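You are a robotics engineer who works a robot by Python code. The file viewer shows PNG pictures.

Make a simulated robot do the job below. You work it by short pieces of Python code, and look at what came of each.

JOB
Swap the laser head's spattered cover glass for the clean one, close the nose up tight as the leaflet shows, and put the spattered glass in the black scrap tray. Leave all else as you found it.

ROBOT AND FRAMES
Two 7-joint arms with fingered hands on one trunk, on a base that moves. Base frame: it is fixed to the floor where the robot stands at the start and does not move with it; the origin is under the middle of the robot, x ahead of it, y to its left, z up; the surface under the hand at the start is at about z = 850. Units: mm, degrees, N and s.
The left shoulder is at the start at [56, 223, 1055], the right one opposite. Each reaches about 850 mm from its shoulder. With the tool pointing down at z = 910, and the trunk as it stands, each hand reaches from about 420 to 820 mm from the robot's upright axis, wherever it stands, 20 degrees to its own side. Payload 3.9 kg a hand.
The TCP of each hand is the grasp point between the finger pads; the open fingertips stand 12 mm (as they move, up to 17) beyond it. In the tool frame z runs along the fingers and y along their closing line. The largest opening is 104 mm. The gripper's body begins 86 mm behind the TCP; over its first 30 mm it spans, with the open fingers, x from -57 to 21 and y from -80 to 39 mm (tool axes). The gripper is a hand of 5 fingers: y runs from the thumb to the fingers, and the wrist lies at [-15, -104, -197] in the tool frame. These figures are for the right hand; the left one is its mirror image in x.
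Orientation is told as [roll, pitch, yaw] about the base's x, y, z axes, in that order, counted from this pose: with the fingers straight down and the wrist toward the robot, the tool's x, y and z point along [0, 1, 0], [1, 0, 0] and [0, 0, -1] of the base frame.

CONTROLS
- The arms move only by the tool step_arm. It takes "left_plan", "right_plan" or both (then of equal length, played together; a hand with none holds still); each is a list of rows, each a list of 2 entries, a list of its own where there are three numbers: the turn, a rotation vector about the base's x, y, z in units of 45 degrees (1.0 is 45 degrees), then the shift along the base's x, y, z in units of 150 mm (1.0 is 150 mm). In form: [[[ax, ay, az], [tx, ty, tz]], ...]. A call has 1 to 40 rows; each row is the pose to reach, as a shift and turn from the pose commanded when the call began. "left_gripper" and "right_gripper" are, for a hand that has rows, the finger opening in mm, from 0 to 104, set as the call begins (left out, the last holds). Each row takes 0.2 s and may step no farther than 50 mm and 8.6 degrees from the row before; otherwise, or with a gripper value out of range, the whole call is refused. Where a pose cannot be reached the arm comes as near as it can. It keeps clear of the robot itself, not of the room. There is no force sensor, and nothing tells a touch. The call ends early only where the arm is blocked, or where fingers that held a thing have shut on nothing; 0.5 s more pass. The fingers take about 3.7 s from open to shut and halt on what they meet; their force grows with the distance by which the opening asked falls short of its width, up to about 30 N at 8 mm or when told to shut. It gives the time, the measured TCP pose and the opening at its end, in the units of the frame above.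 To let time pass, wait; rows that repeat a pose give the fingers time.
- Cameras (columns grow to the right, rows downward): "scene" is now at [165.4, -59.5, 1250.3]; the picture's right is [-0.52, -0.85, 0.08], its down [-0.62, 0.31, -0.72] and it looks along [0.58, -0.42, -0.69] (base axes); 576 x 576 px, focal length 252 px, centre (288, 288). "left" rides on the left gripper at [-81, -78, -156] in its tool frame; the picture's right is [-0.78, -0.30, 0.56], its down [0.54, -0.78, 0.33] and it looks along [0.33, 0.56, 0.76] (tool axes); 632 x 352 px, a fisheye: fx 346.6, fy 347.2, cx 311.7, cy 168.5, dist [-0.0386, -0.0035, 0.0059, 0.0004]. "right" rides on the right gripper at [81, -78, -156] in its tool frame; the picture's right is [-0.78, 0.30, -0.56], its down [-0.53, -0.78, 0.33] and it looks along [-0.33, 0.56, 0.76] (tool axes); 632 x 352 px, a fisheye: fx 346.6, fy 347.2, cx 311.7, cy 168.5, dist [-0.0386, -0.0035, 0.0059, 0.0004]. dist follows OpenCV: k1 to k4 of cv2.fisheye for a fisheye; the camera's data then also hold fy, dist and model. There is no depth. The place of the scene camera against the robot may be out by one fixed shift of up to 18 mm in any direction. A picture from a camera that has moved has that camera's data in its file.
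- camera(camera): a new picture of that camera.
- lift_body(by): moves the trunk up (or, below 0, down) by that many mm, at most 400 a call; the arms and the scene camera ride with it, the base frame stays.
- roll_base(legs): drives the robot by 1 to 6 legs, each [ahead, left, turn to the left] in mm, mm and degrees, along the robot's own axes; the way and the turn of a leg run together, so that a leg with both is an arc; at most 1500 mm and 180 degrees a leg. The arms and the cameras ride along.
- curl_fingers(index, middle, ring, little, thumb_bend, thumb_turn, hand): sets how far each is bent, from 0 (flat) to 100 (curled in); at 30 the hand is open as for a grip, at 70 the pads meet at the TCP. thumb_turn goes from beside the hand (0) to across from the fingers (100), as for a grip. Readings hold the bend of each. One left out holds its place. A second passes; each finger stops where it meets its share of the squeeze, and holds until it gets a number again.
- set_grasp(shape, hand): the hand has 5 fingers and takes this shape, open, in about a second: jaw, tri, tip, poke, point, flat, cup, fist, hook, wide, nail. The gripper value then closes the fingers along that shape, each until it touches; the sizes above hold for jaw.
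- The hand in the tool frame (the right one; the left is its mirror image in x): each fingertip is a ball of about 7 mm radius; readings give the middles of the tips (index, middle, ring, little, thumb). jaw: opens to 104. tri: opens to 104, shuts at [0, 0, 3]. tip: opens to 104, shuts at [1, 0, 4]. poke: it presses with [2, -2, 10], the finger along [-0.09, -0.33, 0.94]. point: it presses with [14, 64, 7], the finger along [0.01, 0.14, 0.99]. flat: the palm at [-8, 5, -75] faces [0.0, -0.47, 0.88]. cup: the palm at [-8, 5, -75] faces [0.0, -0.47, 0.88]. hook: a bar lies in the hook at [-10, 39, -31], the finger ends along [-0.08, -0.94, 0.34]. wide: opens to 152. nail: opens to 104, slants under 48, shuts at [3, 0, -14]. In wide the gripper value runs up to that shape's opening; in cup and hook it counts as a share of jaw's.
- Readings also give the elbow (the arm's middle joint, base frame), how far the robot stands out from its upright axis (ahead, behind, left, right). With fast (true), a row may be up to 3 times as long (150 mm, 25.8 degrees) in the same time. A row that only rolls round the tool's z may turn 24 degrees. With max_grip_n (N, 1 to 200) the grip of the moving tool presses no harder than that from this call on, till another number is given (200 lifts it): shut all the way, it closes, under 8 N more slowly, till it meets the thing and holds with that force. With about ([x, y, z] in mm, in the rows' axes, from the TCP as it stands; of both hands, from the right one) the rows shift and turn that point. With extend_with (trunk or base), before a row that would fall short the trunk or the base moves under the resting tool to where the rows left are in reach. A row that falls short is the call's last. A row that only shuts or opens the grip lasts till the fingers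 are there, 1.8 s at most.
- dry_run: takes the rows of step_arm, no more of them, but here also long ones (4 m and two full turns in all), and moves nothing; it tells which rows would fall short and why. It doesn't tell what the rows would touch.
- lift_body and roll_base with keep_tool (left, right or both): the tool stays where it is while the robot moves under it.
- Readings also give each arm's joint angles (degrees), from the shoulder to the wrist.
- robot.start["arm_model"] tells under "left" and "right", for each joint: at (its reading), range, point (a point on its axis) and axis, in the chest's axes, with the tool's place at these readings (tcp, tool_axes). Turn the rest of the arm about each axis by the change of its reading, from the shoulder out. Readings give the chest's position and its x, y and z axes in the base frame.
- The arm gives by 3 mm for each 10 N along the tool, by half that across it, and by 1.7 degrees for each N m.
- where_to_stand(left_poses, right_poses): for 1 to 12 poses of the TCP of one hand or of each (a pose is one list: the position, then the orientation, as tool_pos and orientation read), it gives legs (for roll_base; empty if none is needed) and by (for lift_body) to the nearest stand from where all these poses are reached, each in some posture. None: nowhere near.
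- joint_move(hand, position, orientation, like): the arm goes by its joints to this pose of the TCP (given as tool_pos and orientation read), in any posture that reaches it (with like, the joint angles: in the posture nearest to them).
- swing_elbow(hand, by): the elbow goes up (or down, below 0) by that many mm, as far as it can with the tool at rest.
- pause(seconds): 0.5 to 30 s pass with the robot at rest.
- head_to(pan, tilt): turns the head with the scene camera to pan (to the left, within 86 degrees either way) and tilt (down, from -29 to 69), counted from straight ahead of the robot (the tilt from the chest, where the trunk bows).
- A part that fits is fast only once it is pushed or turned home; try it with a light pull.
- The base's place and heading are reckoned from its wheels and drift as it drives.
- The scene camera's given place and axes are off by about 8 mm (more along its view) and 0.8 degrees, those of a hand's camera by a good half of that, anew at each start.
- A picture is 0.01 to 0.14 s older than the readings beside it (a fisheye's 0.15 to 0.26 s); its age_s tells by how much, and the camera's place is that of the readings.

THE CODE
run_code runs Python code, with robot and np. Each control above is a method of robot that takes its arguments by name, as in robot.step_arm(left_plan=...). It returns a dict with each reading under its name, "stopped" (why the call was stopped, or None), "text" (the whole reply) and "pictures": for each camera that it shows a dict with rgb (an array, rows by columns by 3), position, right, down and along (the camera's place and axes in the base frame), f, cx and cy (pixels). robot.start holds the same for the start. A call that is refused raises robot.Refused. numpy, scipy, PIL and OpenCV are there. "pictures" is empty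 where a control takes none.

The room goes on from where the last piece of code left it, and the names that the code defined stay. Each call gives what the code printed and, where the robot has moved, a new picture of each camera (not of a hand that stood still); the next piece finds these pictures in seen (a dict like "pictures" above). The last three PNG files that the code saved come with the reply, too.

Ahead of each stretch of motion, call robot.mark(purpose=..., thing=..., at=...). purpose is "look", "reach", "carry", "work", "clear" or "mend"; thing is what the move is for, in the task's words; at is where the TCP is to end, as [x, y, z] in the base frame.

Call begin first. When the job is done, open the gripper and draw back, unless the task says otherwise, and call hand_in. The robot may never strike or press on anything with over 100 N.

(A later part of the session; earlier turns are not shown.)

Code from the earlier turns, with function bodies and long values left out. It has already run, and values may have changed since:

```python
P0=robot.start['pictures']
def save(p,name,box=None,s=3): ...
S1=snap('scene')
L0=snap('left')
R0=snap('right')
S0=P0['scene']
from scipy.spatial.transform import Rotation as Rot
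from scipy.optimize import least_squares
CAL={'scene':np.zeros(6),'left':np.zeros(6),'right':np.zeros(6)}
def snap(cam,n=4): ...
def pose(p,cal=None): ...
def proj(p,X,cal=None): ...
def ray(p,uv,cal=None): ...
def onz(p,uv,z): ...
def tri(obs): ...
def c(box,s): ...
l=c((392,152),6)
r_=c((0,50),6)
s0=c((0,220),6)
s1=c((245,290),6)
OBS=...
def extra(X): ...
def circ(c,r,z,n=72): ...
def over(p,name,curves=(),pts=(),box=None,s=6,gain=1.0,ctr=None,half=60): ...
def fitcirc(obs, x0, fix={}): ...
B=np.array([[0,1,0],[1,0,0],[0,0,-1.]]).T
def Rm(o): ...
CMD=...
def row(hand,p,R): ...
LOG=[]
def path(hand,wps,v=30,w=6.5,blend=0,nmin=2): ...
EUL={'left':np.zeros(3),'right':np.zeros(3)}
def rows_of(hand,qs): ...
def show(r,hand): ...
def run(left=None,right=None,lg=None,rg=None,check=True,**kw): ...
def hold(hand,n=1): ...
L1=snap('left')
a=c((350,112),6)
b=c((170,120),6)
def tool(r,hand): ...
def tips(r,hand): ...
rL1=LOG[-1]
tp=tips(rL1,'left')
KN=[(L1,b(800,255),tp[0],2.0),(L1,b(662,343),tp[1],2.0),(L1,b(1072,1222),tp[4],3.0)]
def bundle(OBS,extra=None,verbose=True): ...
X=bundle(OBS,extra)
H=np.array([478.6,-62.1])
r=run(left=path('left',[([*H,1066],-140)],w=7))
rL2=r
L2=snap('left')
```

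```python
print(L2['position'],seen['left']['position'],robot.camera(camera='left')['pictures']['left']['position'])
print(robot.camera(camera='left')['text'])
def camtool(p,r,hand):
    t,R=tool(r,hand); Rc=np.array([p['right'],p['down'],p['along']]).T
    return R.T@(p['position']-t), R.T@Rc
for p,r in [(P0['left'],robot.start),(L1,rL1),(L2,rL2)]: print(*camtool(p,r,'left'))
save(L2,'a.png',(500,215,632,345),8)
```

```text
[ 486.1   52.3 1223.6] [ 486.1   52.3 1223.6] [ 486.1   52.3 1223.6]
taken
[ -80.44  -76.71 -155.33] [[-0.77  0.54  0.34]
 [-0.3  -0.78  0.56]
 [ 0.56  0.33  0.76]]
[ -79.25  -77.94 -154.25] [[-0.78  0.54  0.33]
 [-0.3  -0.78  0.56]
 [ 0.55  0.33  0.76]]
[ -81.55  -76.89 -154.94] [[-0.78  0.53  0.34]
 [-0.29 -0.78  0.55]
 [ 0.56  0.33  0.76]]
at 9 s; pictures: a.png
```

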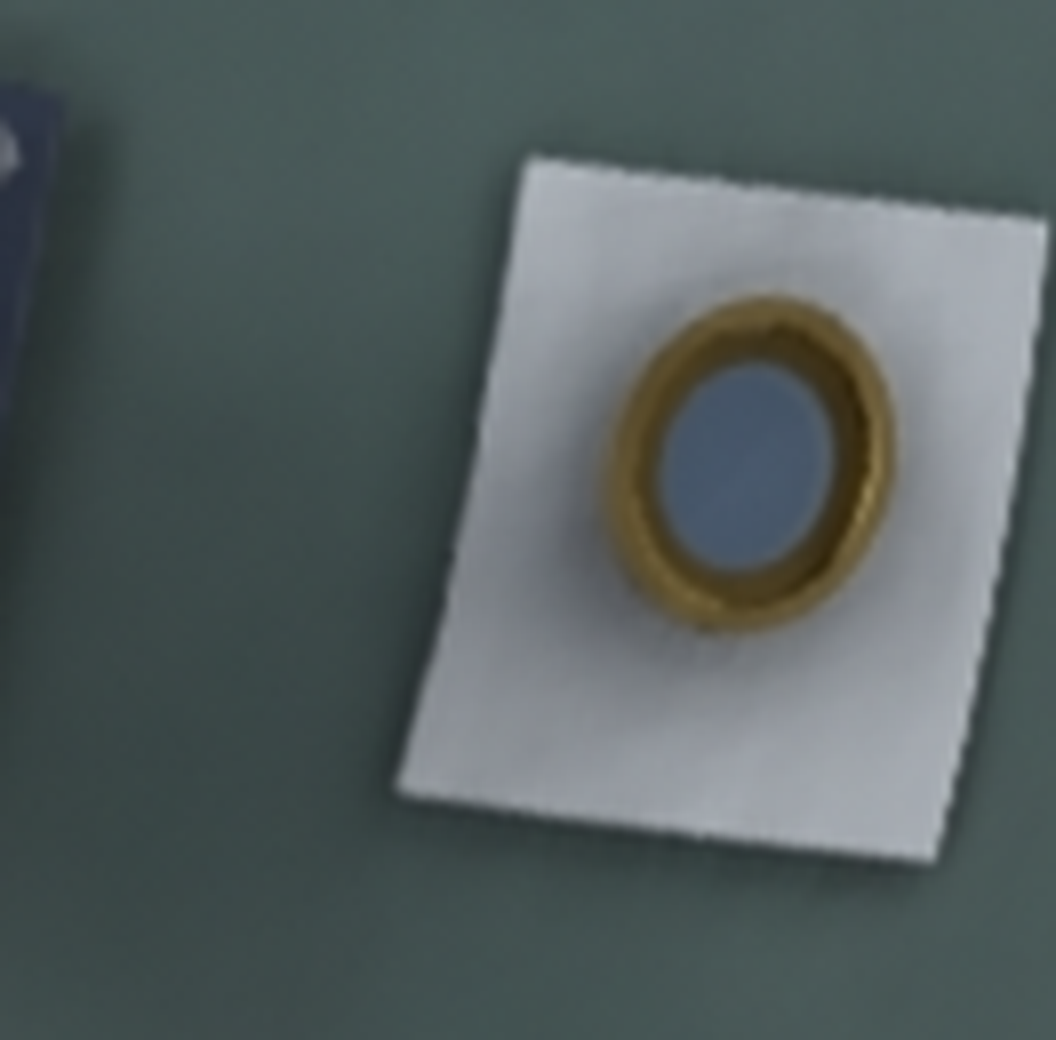

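```python
a2=c((270,100),6); b2=c((500,215),8)
for k,uv in {'tip':a2(382,886),'scrNL':a2(1365,805),'scrFL':a2(1221,1385),'wNR':b2(526,156),'wFR':b2(395,794),'wFL':b2(938,863)}.items(): OBS[k].append((L2,uv))
OBS['wNL']=[(L2,b2(1050,219)),(S0,s0(73,1250)),(S1,s1(60,598))]
OBS['glassc']=[(L2,b2(748,466)),(L1,a(895,1388))]
X=bundle(OBS,extra)
print(np.mean([X[k] for k in ['scrFL','scrFR','scrNL','scrNR']],0))
print('nut top',fitcirc([(L0,[l(1220,267),l(1393,460),l(1042,470),l(1200,688),l(1330,625)]),(L1,[a(126,310),a(330,117),a(473,260),a(250,467),a(420,155),a(160,415)]),(L2,[a2(600,710),a2(783,920),a2(550,1163),a2(373,1000),a2(480,750),a2(710,1095)]),(R0,[r_(46,360),r_(316,315),r_(225,203),r_(165,478)])],[478,-62,1000,27]))
print('glass top',fitcirc([(L2,[b2(775,296),b2(896,440),b2(725,632),b2(860,565)]),(L1,[a(910,1287),a(998,1370)]),(S0,[s0(177,1020),s0(398,940),s0(330,900),s0(250,1063),s0(240,930),s0(335,1028)]),(S1,[s1(163,490),s1(291,490),s1(228,437),s1(228,543)])],[460,133,870,18]))
```

```text
{'scene': array([-3.8 , 13.83, -8.49, -0.22,  0.71,  0.28]), 'left': array([-0.99, -3.21,  8.74, -0.17,  0.1 ,  0.44]), 'right': array([ 0.5 ,  0.79, -3.24, -0.02,  0.03, -0.18])} 19.690401400055805 [2.4  2.58 1.32 0.31 0.25 0.14 0.8  0.7  1.18 0.13 0.13 0.16 2.24 1.97 2.24 0.24 0.26 0.29]
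tip [ 480.56  -61.83 1043.07] [0.43 0.56 1.53] [(0.2, 0.1), (0.0, 0.0), (-1.2, 0.1), (-0.1, 0.3), (-0.1, 0.7), (-0.5, -0.2)]
scrFL [530.16  13.02 860.69] [0.5  0.46 2.03] [(0.1, -0.2), (-0.4, -0.7), (0.1, 0.2), (-0.2, 0.7), (-0.2, -0.5)]
scrNL [430.2   13.2  860.69] [0.44 0.44 2.02] [(-0.1, -0.2), (0.6, -1.2), (0.6, 0.2), (-0.0, 0.7), (-0.0, -0.4)]
scrFR [ 530.33 -137.53  860.69] [0.89 0.95 2.03] [(-0.1, 0.0), (0.0, 0.2), (-0.7, -1.0)]
scrNR [ 429.59 -137.47  860.67] [0.84 0.88 2.02] [(-0.2, 0.0), (-1.0, -1.5), (0.3, -0.1), (0.1, 0.1)]
wFR [500.43  88.23 854.37] [0.52 0.47 2.34] [(0.1, -0.3), (0.7, -0.7), (-0.2, -0.1), (-0.3, 0.2), (0.1, -0.5)]
wFL [500.61 168.95 854.37] [0.72 0.83 2.35] [(-0.6, -0.4), (0.8, -0.7), (0.0, 0.3), (-0.1, -0.4)]
lfNL [633.05  30.34 875.23] [1.7  0.81 3.6 ] [(0.1, -0.0), (-0.2, -0.3), (-0.1, 0.0)]
lfNR [631.78 -91.08 876.92] [1.46 0.98 2.95] [(0.3, -0.1), (-0.1, 0.1), (-0.1, 0.3)]
lfFR [673.12 -91.76 945.57] [2.18 1.25 3.17] [(0.6, -0.1), (-0.9, -0.1), (0.0, -0.1), (-0.1, 0.6)]
lfFL [673.7   30.6  945.24] [2.2  0.86 3.49] [(0.3, -0.2), (-0.8, 0.3), (-0.5, -0.1)]
lfc [652.98 -30.76 910.3 ] [1.83 0.91 3.24] [(0.5, -0.1), (-0.5, 0.1), (-0.1, -0.1), (-0.0, 0.4)]
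plug [ 631.55 -229.68  858.96] [1.95 1.74 3.36] [(0.3, -0.2), (-1.6, -0.8), (0.4, -0.1)]
wNR [420.38  88.23 855.11] [0.53 0.57 2.4 ] [(-0.4, 0.4), (0.2, -1.6), (0.0, 0.3), (-0.1, -0.4)]
wNL [420.57 169.22 853.54] [0.72 0.99 2.43] [(0.2, -0.0), (1.8, -1.5), (-0.1, 0.1)]
glassc [455.8  125.45 863.25] [0.57 1.17 5.33] [(-0.3, -0.2), (-0.1, 0.3)]
[(0.8, -2.4), (2.3, -2.3), (1.2, 0.9)]
[480.07 -62.2  860.68]
nut top (array([480.56, -62.17, 999.16,  26.91]), array([ 0.1,  0. ,  0.3,  0.5, -0.5, -0.3,  0.3,  0.4, -0.7,  0.1, -0.7,  0.1, -0. ,  0.1, -0.1, -0.7, -0.2,  0.2,  0.8,  0.6, -0.3]))
glass top (array([455.97, 125.61, 870.89,  20.21]), array([-0.5, -0.7, -0.1, -0.2,  0.5,  0.1,  0.9,  0.4, -1.3,  1.1,  0.8,  1.1, -0.7, -0. ,  0.6, -1.9]))
at 9 s; pictures: none, as the robot has not moved
```

```python
H=np.array([480.3,-62.1]); T=853
robot.mark(purpose="reach",thing="nose nut of the laser head",at=[*H,986])
r=run(left=path('left',[([H[0]-0.3,H[1]-1.8,985],-150)],v=20),lg=72)
rL3=r; L3=snap('left'); S4=snap('scene'); R2=snap('right')
def toolfromcam(p):
    Rc=np.array([p['right'],p['down'],p['along']]).T
    o,Rr=CT[p['cam']]; R=Rc@Rr.T
    return p['position']-R@o, Rot.from_matrix(R@B.T).as_euler('xyz',degrees=True)
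cs=[camtool(p,r_r,'left') for p,r_r in [(P0['left'],robot.start),(L1,rL1),(L2,rL2),(L3,rL3)]]
print([x[0] for x in cs])
CT={'left':(np.mean([x[0] for x in cs],0),Rot.from_matrix([x[1] for x in cs]).mean().as_matrix())}
for p in [L0,L1,L2,L3]: print(toolfromcam(p))
over(L3,'a.png',[circ(H,27,999),circ(H,30,950)],pts=list(X.values()),s=2.5)
over(R2,'b.png',[circ(H,27,999)],pts=tips(r,'left'),box=(0,20,200,240),s=5)
```

```text
left t 10.6 stopped None pos [479.2, -61.6, 986.8] ori [-0.3, -0.2, -149.9] cmd [480.  -63.9 985. ] [   0.    0. -150.] gap 71.9
   tips [[-8.6, 42.6, 3.4], [9.3, 43.2, 3.8], [25.2, -7.3, -54.5], [35.9, -7.8, -62.3], [0.3, -43.6, 3.5]] bend [42.0, 42.0, 95.0, 96.0, 43.0, 99.0]
   joints [106.9, -1.5, -76.1, 49.7, 125.7, -107.3, -86.8] elbow [382.6, 194.1, 1107.3] chest [17.9, -3.0, 1062.7] base [0.8, 2.2, -0.1]
[array([ -80.44,  -76.71, -155.33]), array([ -79.25,  -77.94, -154.25]), array([ -81.55,  -76.89, -154.94]), array([ -80.83,  -75.78, -154.94])]
(array([ 547.94,   94.14, 1129.35]), array([0.11, 0.11, 0.01]))
(array([ 509.67,   17.18, 1110.44]), array([  0.19,   0.19, -79.96]))
(array([ 479.2 ,  -58.23, 1068.33]), array([  -0.21,    0.07, -139.78]))
(array([478.22, -61.46, 986.61]), array([  -0.43,   -0.11, -149.87]))
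a.png box (0, 0, 632, 352) s 2.5
b.png box (0, 20, 200, 240) s 5
at 11 s; pictures: scene, left, a.png, b.png
```

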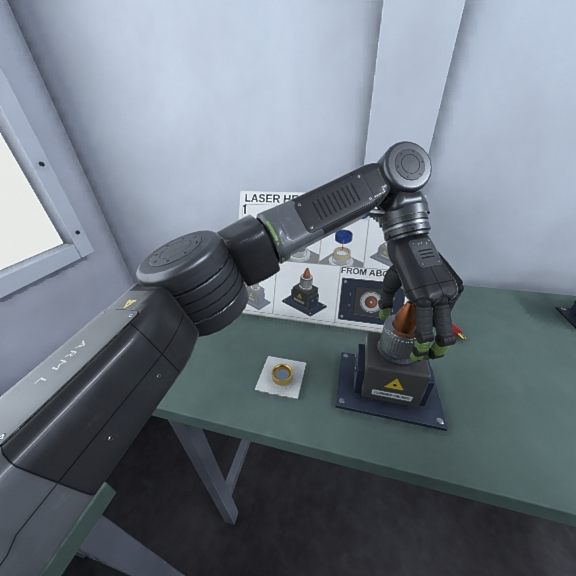

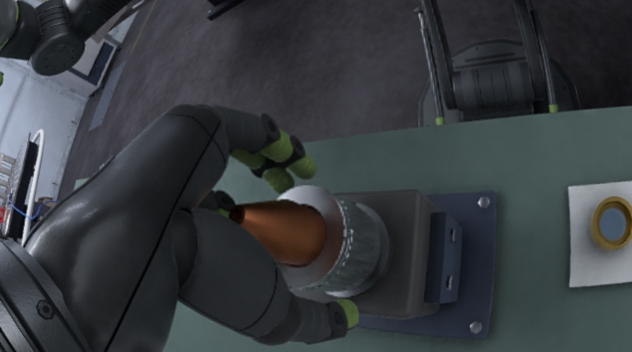

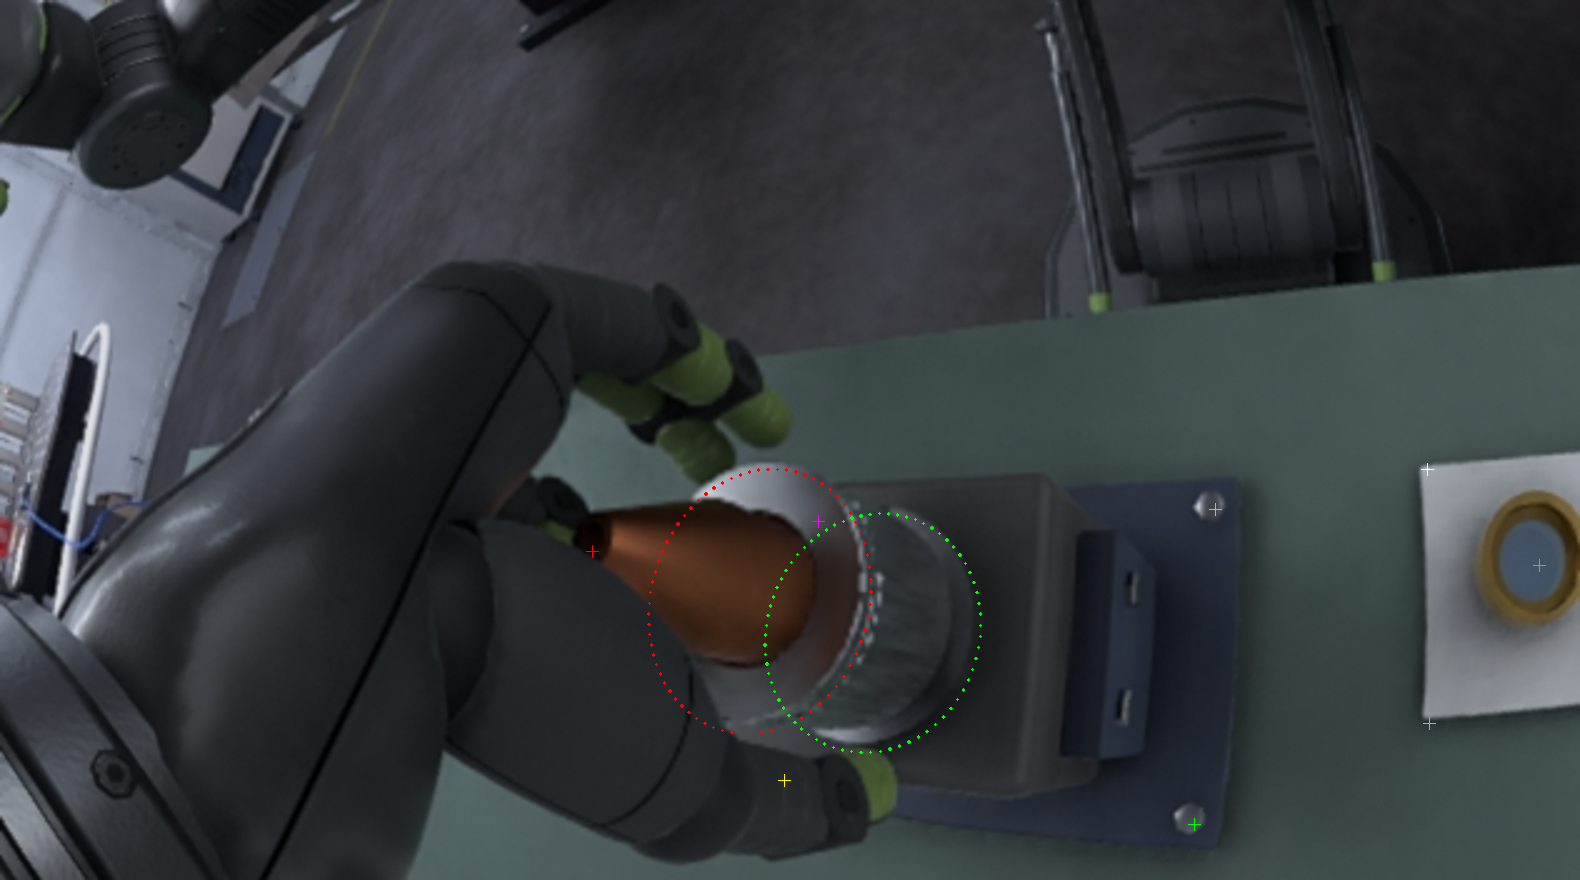

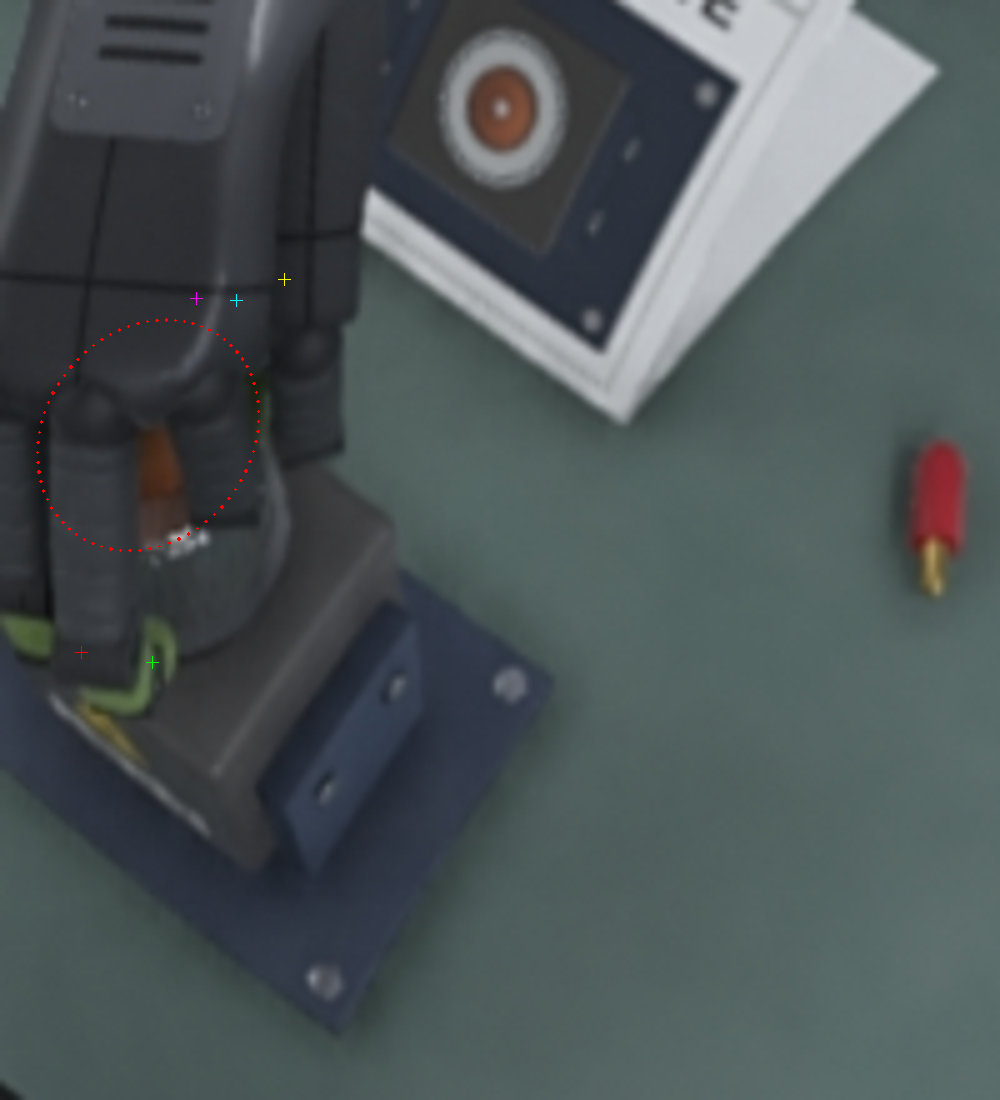

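```python
save(L3,'a.png',(200,130,420,352),7)
save(L3,'b.png',(440,170,632,352),7)
```

```text
at 11 s; pictures: a.png, b.png
```

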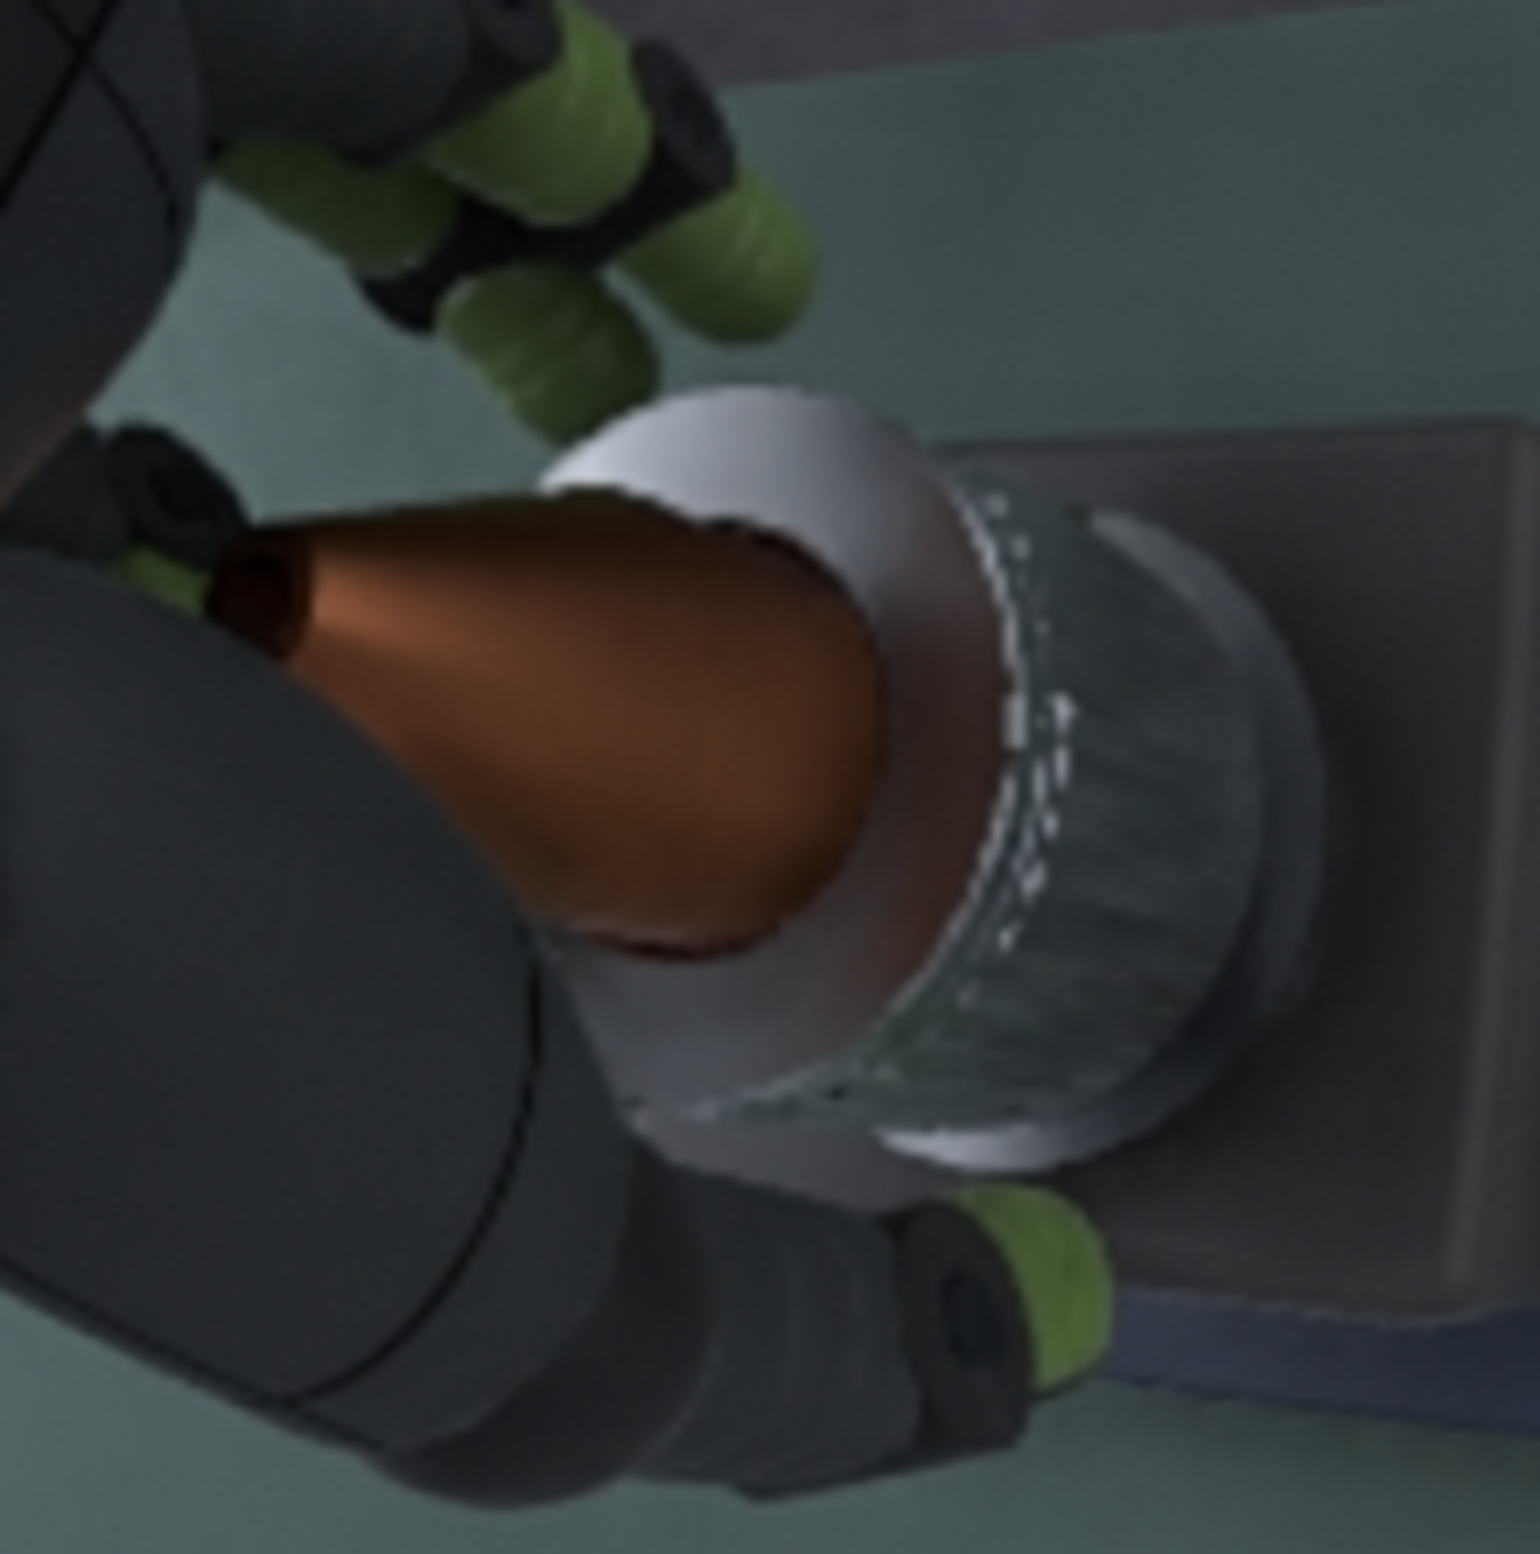

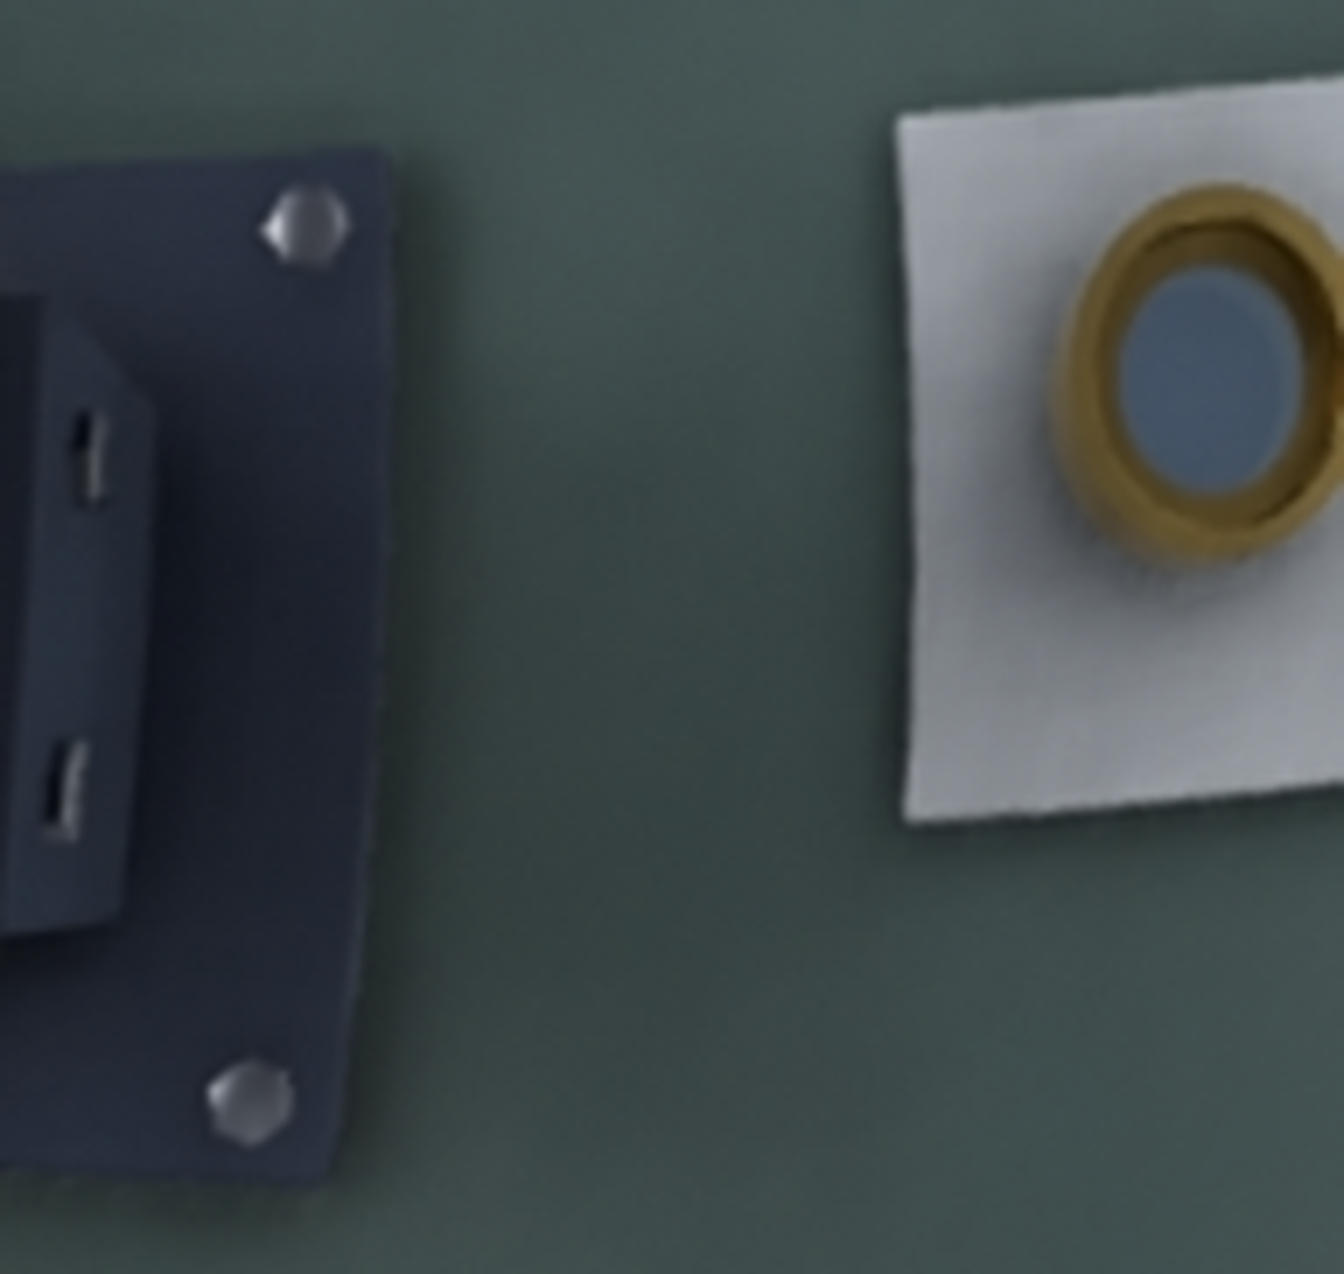

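```python
def pose(p,cal=None):
    c_=(cal or CAL)[p['cam']]+p.get('d',0)
    if '_R' not in p:
        R=np.array([p['right'],p['down'],p['along']]).T
        u,s,vt=np.linalg.svd(R); p['_R']=u@vt
    R=p['_R']
    return np.array(p['position'])+R@c_[:3], R@Rot.from_rotvec(np.radians(c_[3:])).as_matrix()
def toolcam(hand,like):
    o,Rr=CT[hand]; p={k:v for k,v in like.items() if k not in('d','_R')}
    p.update(position=o,right=Rr[:,0],down=Rr[:,1],along=Rr[:,2]); return p
def toolfromcam(p):
    d=p.get('d',np.zeros(6)); pose(p); Rc=p['_R']; oc=p['position']+Rc@d[:3]; Rc=Rc@Rot.from_rotvec(np.radians(d[3:])).as_matrix()
    o,Rr=CT[p['cam']]; R=Rc@Rr.T
    return oc-R@o, Rot.from_matrix(R@B.T).as_euler('xyz',degrees=True)
a3=c((200,130),7); b3=c((440,170),7)
for k,uv in {'tip':a3(256,592),'scrNL':b3(307,226),'scrFL':b3(250,1102),'wNR':b3(896,118),'wFR':b3(904,825),'glassc':b3(1211,380)}.items(): OBS[k].append((L3,uv))
TL=toolcam('left',L3)
KN=[(TL,b(800,255),np.array(rL1['left_fingertips'][0]),1.5),(TL,b(662,343),np.array(rL1['left_fingertips'][1]),1.5),(TL,b(1072,1222),np.array(rL1['left_fingertips'][4]),3.0),
    (TL,a3(742,272),np.array(rL3['left_fingertips'][0]),1.5),(TL,a3(1010,1285),np.array(rL3['left_fingertips'][4]),3)]
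def extra(X):
    z=np.array([X[k][2] for k in ['scrFL','scrFR','scrNL','scrNR']]); w=np.array([X[k][2] for k in ['wFL','wFR','wNL','wNR']])
    n=np.linalg.norm
    return np.r_[(z-z.mean())/0.2,(w-w.mean())/0.2,(X['scrFL']+X['scrNR']-X['scrFR']-X['scrNL'])[:2]/0.3,(n(X['scrFL']-X['scrNR'])-n(X['scrFR']-X['scrNL']))/0.3]
def bundle(OBS,extra=None,verbose=True):
    keys=list(OBS); X0=np.array([tri(OBS[k])[0] for k in keys])
    cams=['scene','left','right']
    pics=[]
    for k in keys:
        for p,uv in OBS[k]:
            if not any(p is q for q in pics): pics.append(p)
    sig={'scene':np.array([10,10,14,.8,.8,.8]),'left':np.array([3,3,6,.4,.4,.4]),'right':np.array([3,3,6,.4,.4,.4])}
    sp=np.array([.6,.6,.6,.12,.12,.12]); n=18+3*len(keys)
    def f(x):
        cal={c:x[6*i:6*i+6] for i,c in enumerate(cams)}
        X=x[18:n].reshape(-1,3); res=[cal[c]/sig[c] for c in cams]
        for p,d in zip(pics,x[n:].reshape(-1,6)):
            p['d']=d.copy(); res.append(d/(sp*(6 if p is S0 else 1)))
            ii=[(i,uv) for i,k in enumerate(keys) for q,uv in OBS[k] if q is p]
            res.append(((proj(p,X[[i for i,_ in ii]],cal)-np.array([u for _,u in ii]))/0.35).ravel())
        for p,uv,Xk,sg in KN: res.append((proj(p,Xk,cal)[0]-uv)/sg)
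        if extra: res.append(extra(dict(zip(keys,X))))
        return np.concatenate(res)
    s=least_squares(f,np.r_[np.concatenate([CAL[c] for c in cams]),X0.ravel(),np.concatenate([p.get('d',np.zeros(6)) for p in pics])],loss='soft_l1',f_scale=2)
    f(s.x)
    for i,c in enumerate(cams): CAL[c]=s.x[6*i:6*i+6]
    X=dict(zip(keys,s.x[18:n].reshape(-1,3)))
    cov=np.linalg.inv(s.jac.T@s.jac); sd=np.sqrt(np.diag(cov))
    if verbose:
        print(CAL,s.cost,sd[:18])
        for i,k in enumerate(keys): print(k,X[k],sd[18+3*i:21+3*i],[round(float(np.linalg.norm(proj(p,X[k])[0]-uv)),1) for p,uv in OBS[k]])
        print([tuple((proj(p,Xk)[0]-uv).round(1).tolist()) for p,uv,Xk,sg in KN])
        for p in pics: print(p['cam'],p['d'])
    return X
X=bundle(OBS,extra)
print(np.mean([X[k] for k in ['scrFL','scrFR','scrNL','scrNR']],0))
NT=[(L0,[l(1220,267),l(1393,460),l(1042,470),l(1200,688),l(1330,625)]),(L1,[a(126,310),a(330,117),a(473,260),a(250,467),a(420,155),a(160,415)]),(L2,[a2(600,710),a2(783,920),a2(550,1163),a2(373,1000),a2(480,750),a2(710,1095)]),(R0,[r_(46,360),r_(316,315),r_(225,203),r_(165,478)]),(L3,[a3(750,384),a3(560,465),a3(930,455),a3(1018,720),a3(950,935),a3(700,1112)])]
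print('nut top',fitcirc(NT,[478,-62,1000,27]))
print('nut hole',fitcirc([(L3,[a3(740,520),a3(886,700),a3(670,962),a3(830,885),a3(850,580)]),(L2,[a2(700,930),a2(560,1074),a2(600,797),a2(665,1030)])],[478,-62,1000,17]))
print('nut bottom',fitcirc([(L3,[a3(1265,780),a3(1220,980),a3(1100,1100),a3(1220,645),a3(1130,552)])],[480,-62,955,27],{0:X['tip'][0],1:X['tip'][1]}))
print(toolfromcam(L3))
```

```text
{'scene': array([ -5.7 ,  16.44, -10.74,  -0.14,   0.79,  -0.03]), 'left': array([-0.24, -2.05,  7.9 ,  0.06,  0.12,  0.45]), 'right': array([ 0.66,  1.12, -5.56, -0.16,  0.23, -0.27])} 23.74722899228437 [1.95 2.05 2.01 0.25 0.26 0.21 0.6  0.55 1.01 0.14 0.13 0.18 2.1  1.86 1.83 0.22 0.25 0.27]
tip [ 479.56  -61.94 1042.42] [0.54 0.71 1.29] [0.2, 0.0, 0.1, 0.1, 0.1, 0.3, 0.2]
scrFL [529.61  12.62 858.48] [0.73 0.63 2.33] [0.1, 0.2, 0.1, 0.3, 0.0, 0.1]
scrNL [429.03  12.96 858.51] [0.65 0.65 2.32] [0.1, 0.5, 0.4, 0.2, 0.1, 0.1]
scrFR [ 529.33 -138.81  858.54] [0.94 1.2  2.34] [0.1, 0.3, 0.3]
scrNR [ 428.56 -138.6   858.46] [0.86 1.21 2.33] [0.2, 0.2, 0.1, 0.1]
wFR [500.07  88.41 851.06] [0.73 0.73 2.39] [0.1, 0.4, 0.3, 0.2, 0.2, 0.1]
wFL [500.18 169.29 851.04] [0.93 1.1  2.39] [0.2, 0.2, 0.2, 0.3]
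lfNL [633.34  29.87 872.91] [1.47 0.89 2.77] [0.2, 0.2, 0.0]
lfNR [631.79 -92.18 874.76] [1.46 1.17 2.77] [0.1, 0.2, 0.1]
lfFR [672.51 -92.31 945.01] [1.69 1.24 2.3 ] [0.1, 0.1, 0.2, 0.2]
lfFL [673.96  29.96 943.61] [1.72 0.95 2.41] [0.1, 0.0, 0.1]
lfc [652.82 -31.28 909.07] [1.52 0.97 2.49] [0.1, 0.1, 0.1, 0.1]
plug [ 631.75 -231.88  856.6 ] [1.8  1.94 2.88] [0.4, 0.4, 0.4]
wNR [419.28  88.44 851.09] [0.77 0.77 2.38] [0.3, 0.3, 0.5, 0.3, 0.0]
wNL [419.24 169.42 851.01] [0.97 1.14 2.39] [0.2, 0.1, 0.3]
glassc [455.03 125.62 862.14] [0.79 0.97 2.84] [0.1, 0.1, 0.1]
[(-0.2, -0.8), (1.5, -0.8), (-0.7, 1.6), (-0.0, 0.3), (-0.0, 1.7)]
left [-0.04  0.13  0.3  -0.    0.01  0.09]
right [ 0.03  0.04 -0.05 -0.01  0.02 -0.02]
scene [-0.27 -0.98  3.52  0.27  0.08 -0.09]
scene [-0.01  0.07 -0.11 -0.01  0.01  0.  ]
left [-0.    0.09  0.03 -0.04 -0.01  0.01]
left [-0.2  -0.93  0.55  0.08 -0.1   0.04]
left [ 0.02  0.62 -0.82 -0.05  0.08 -0.12]
[479.13 -62.96 858.5 ]
nut top (array([479.68, -62.47, 998.21,  26.98]), array([-0.1,  0.2,  0.1,  0.7, -0.2, -0.3, -0.2,  0.4, -0. , -0.3, -0.3,  0.3, -0.2, -0.1,  0.1, -0.3, -0.4,  0.3,  0.8,  0.5, -0.1, -0.2, -0.5,
        0.1, -0.2, -0.4,  0.1]))
nut hole (array([479.54, -62.02, 998.41,  16.46]), array([-0.2, -0.3, -0.1,  0.1,  0.1, -0.1, -0.1,  0.3,  0.4]))
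nut bottom (array([479.56, -61.94, 956.16,  26.72]), array([-0.1,  0.2,  0.2, -0.3,  0.1]))
(array([479.16, -60.76, 986.8 ]), array([  -0.54,   -0.08, -149.78]))
at 11 s; pictures: none, as the robot has not moved
```

```python
H=np.array([479.5,-62.2]); T=850
robot.mark(purpose="work",thing="nose nut (unscrew)",at=[*H,987])
c0=CMD['left'][0]+np.array([0.3,-0.8,0])
r=run(left=[np.r_[c0,EUL['left']]]*4,lg=40)
rL4=r; L4=snap('left')
save(L4,'a.png',(200,130,420,352),5)
```

```text
left t 12.6 stopped None pos [479.3, -61.8, 986.3] ori [-0.3, -0.2, -149.8] cmd [480.3 -64.7 985. ] [   0.    0. -150.] gap 45.6
   tips [[-8.7, 30.1, 3.8], [8.9, 30.8, 3.8], [25.2, -6.1, -64.9], [37.7, -5.9, -70.0], [-0.4, -31.3, 2.9]] bend [53.0, 52.0, 100.0, 100.0, 54.0, 100.0]
   joints [106.9, -1.6, -76.1, 49.5, 125.6, -107.3, -86.8] elbow [379.8, 195.4, 1106.1] chest [17.8, -2.6, 1062.7] base [0.8, 2.2, -0.1]
at 13 s; pictures: scene, left, a.png
```

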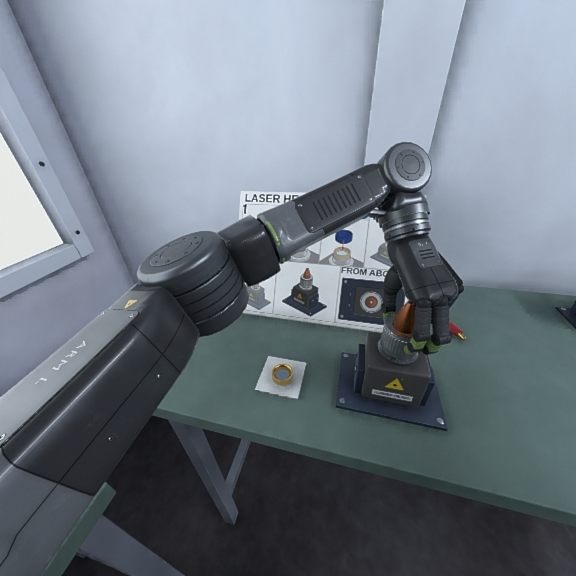

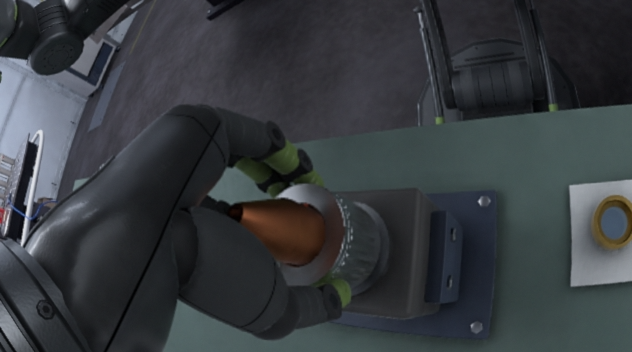

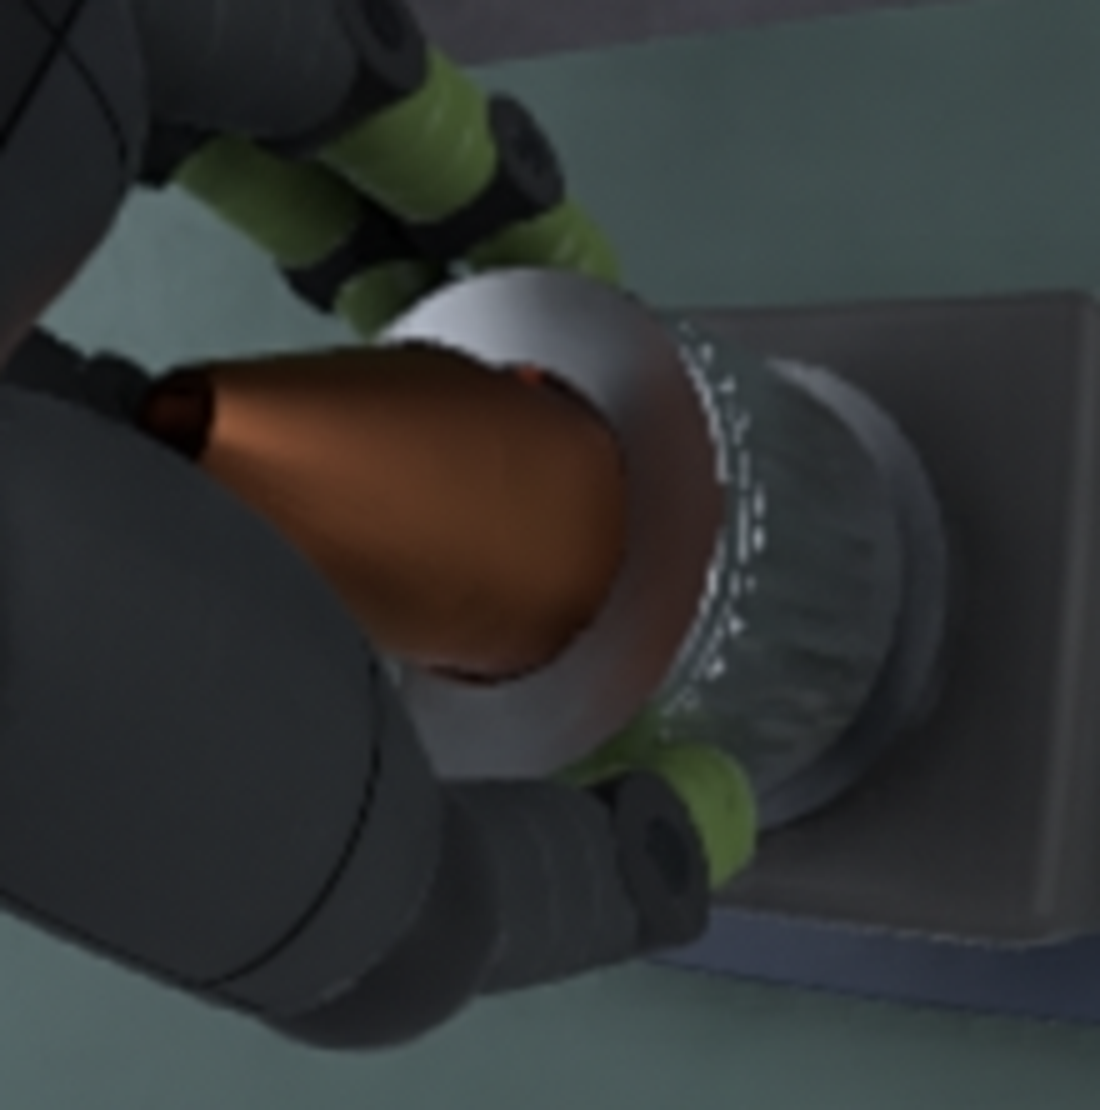

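```python
r=run(left=path('left',[([480.0,-63.2,986.3],-40)],w=8),lg=30)
rL5=r; L5=snap('left'); S5=snap('scene')
over(L5,'a.png',[circ(H,27,998.3),circ(H,26.8,956)],box=(200,130,420,352),s=5)
print(toolfromcam(L5))
```

```text
left t 16.2 stopped None pos [479.5, -62.0, 986.9] ori [-0.3, 0.0, -40.0] cmd [480.  -63.2 986.3] [  0.   0. -40.] gap 39.1
   tips [[-9.5, 28.9, 4.0], [9.2, 30.4, 4.7], [25.5, -4.5, -64.9], [37.4, -4.4, -71.4], [-1.9, -29.7, 3.6]] bend [53.0, 53.0, 100.0, 100.0, 55.0, 100.0]
   joints [128.2, 19.3, -100.2, 102.4, 89.8, -57.1, 48.8] elbow [334.3, 313.4, 1202.4] chest [19.8, -2.2, 1060.4] base [0.8, 2.2, -0.1]
a.png box (200, 130, 420, 352) s 5
(array([479.74, -62.19, 987.78]), array([ -0.29,  -0.11, -40.  ]))
at 16 s; pictures: scene, left, a.png
```

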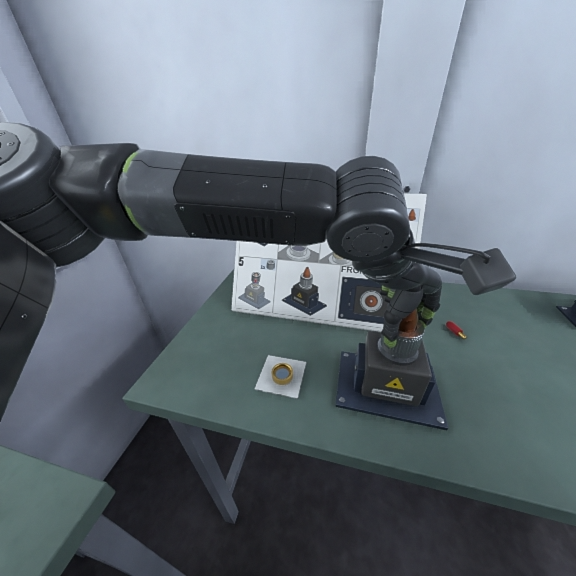

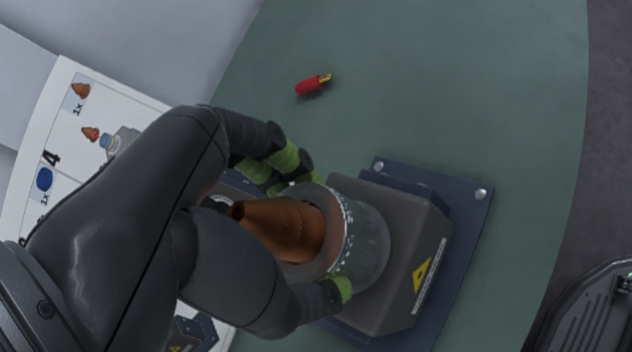

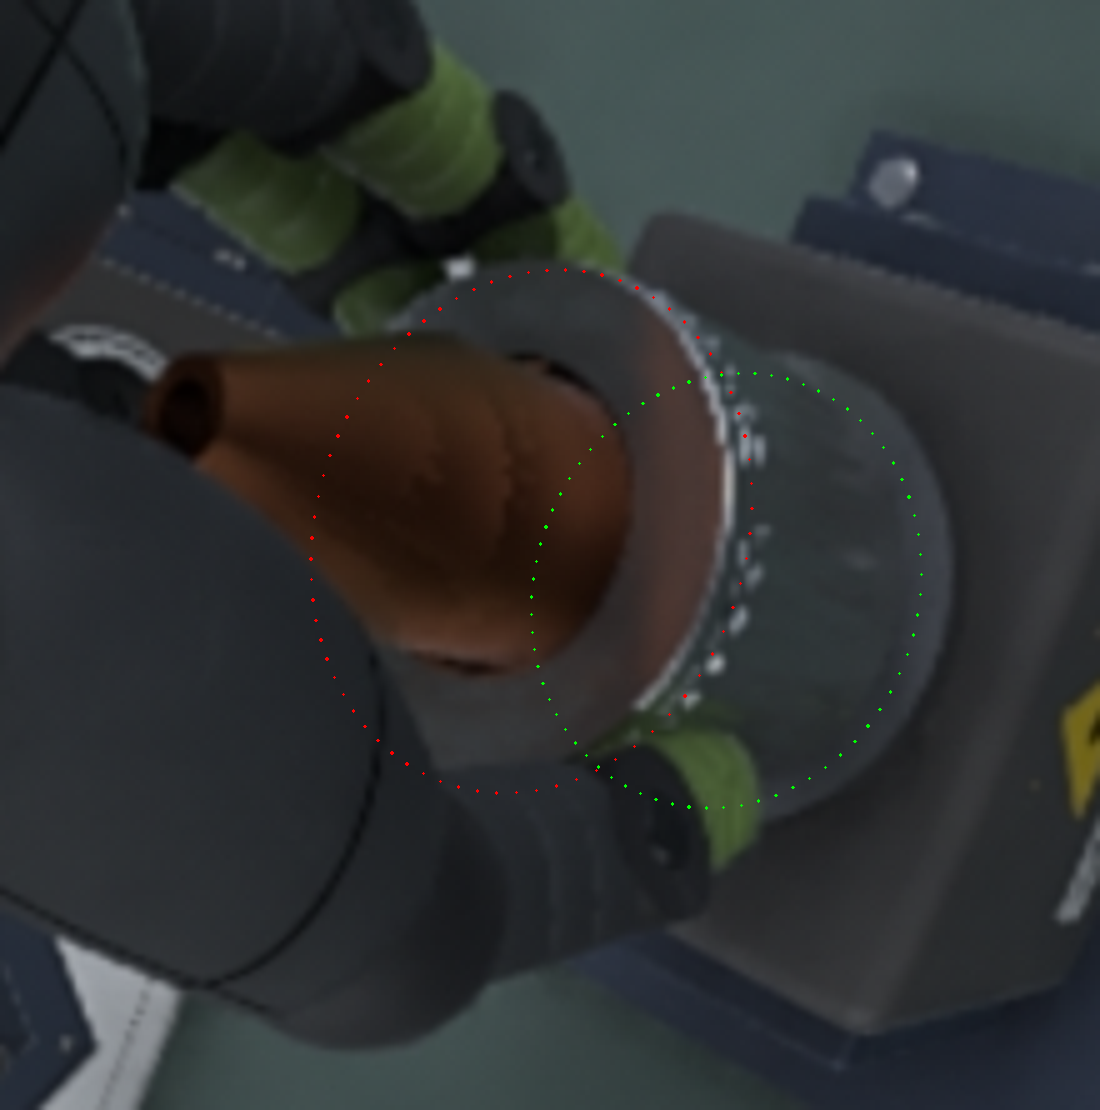

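```python
r=run(left=path('left',[([480.0,-62.8,988.3],70)],w=8))
rL6=r; L6=snap('left'); S6=snap('scene')
over(L6,'a.png',[circ(H,27,998.3),circ(H,26.8,956),circ(H,30,950)],pts=list(X.values()),box=(200,100,500,352),s=5)
print(toolfromcam(L6))
```

```text
left t 19.6 stopped None pos [480.2, -62.4, 987.9] ori [-0.4, 0.1, 69.8] cmd [480.  -62.8 988.3] [ 0.  0. 70.] gap 38.9
   tips [[-8.9, 29.2, 4.0], [9.2, 30.4, 4.7], [25.5, -4.5, -64.9], [37.4, -4.4, -71.4], [-0.8, -30.4, 2.6]] bend [53.0, 53.0, 100.0, 100.0, 55.0, 100.0]
   joints [127.1, -11.5, -101.2, 68.8, 99.6, -115.4, 142.1] elbow [336.2, 138.5, 1201.9] chest [19.4, -3.6, 1061.5] base [0.8, 2.2, -0.1]
a.png box (200, 100, 500, 352) s 5
(array([481.28, -63.64, 988.16]), array([-0.33,  0.15, 69.97]))
at 20 s; pictures: scene, left, a.png
```

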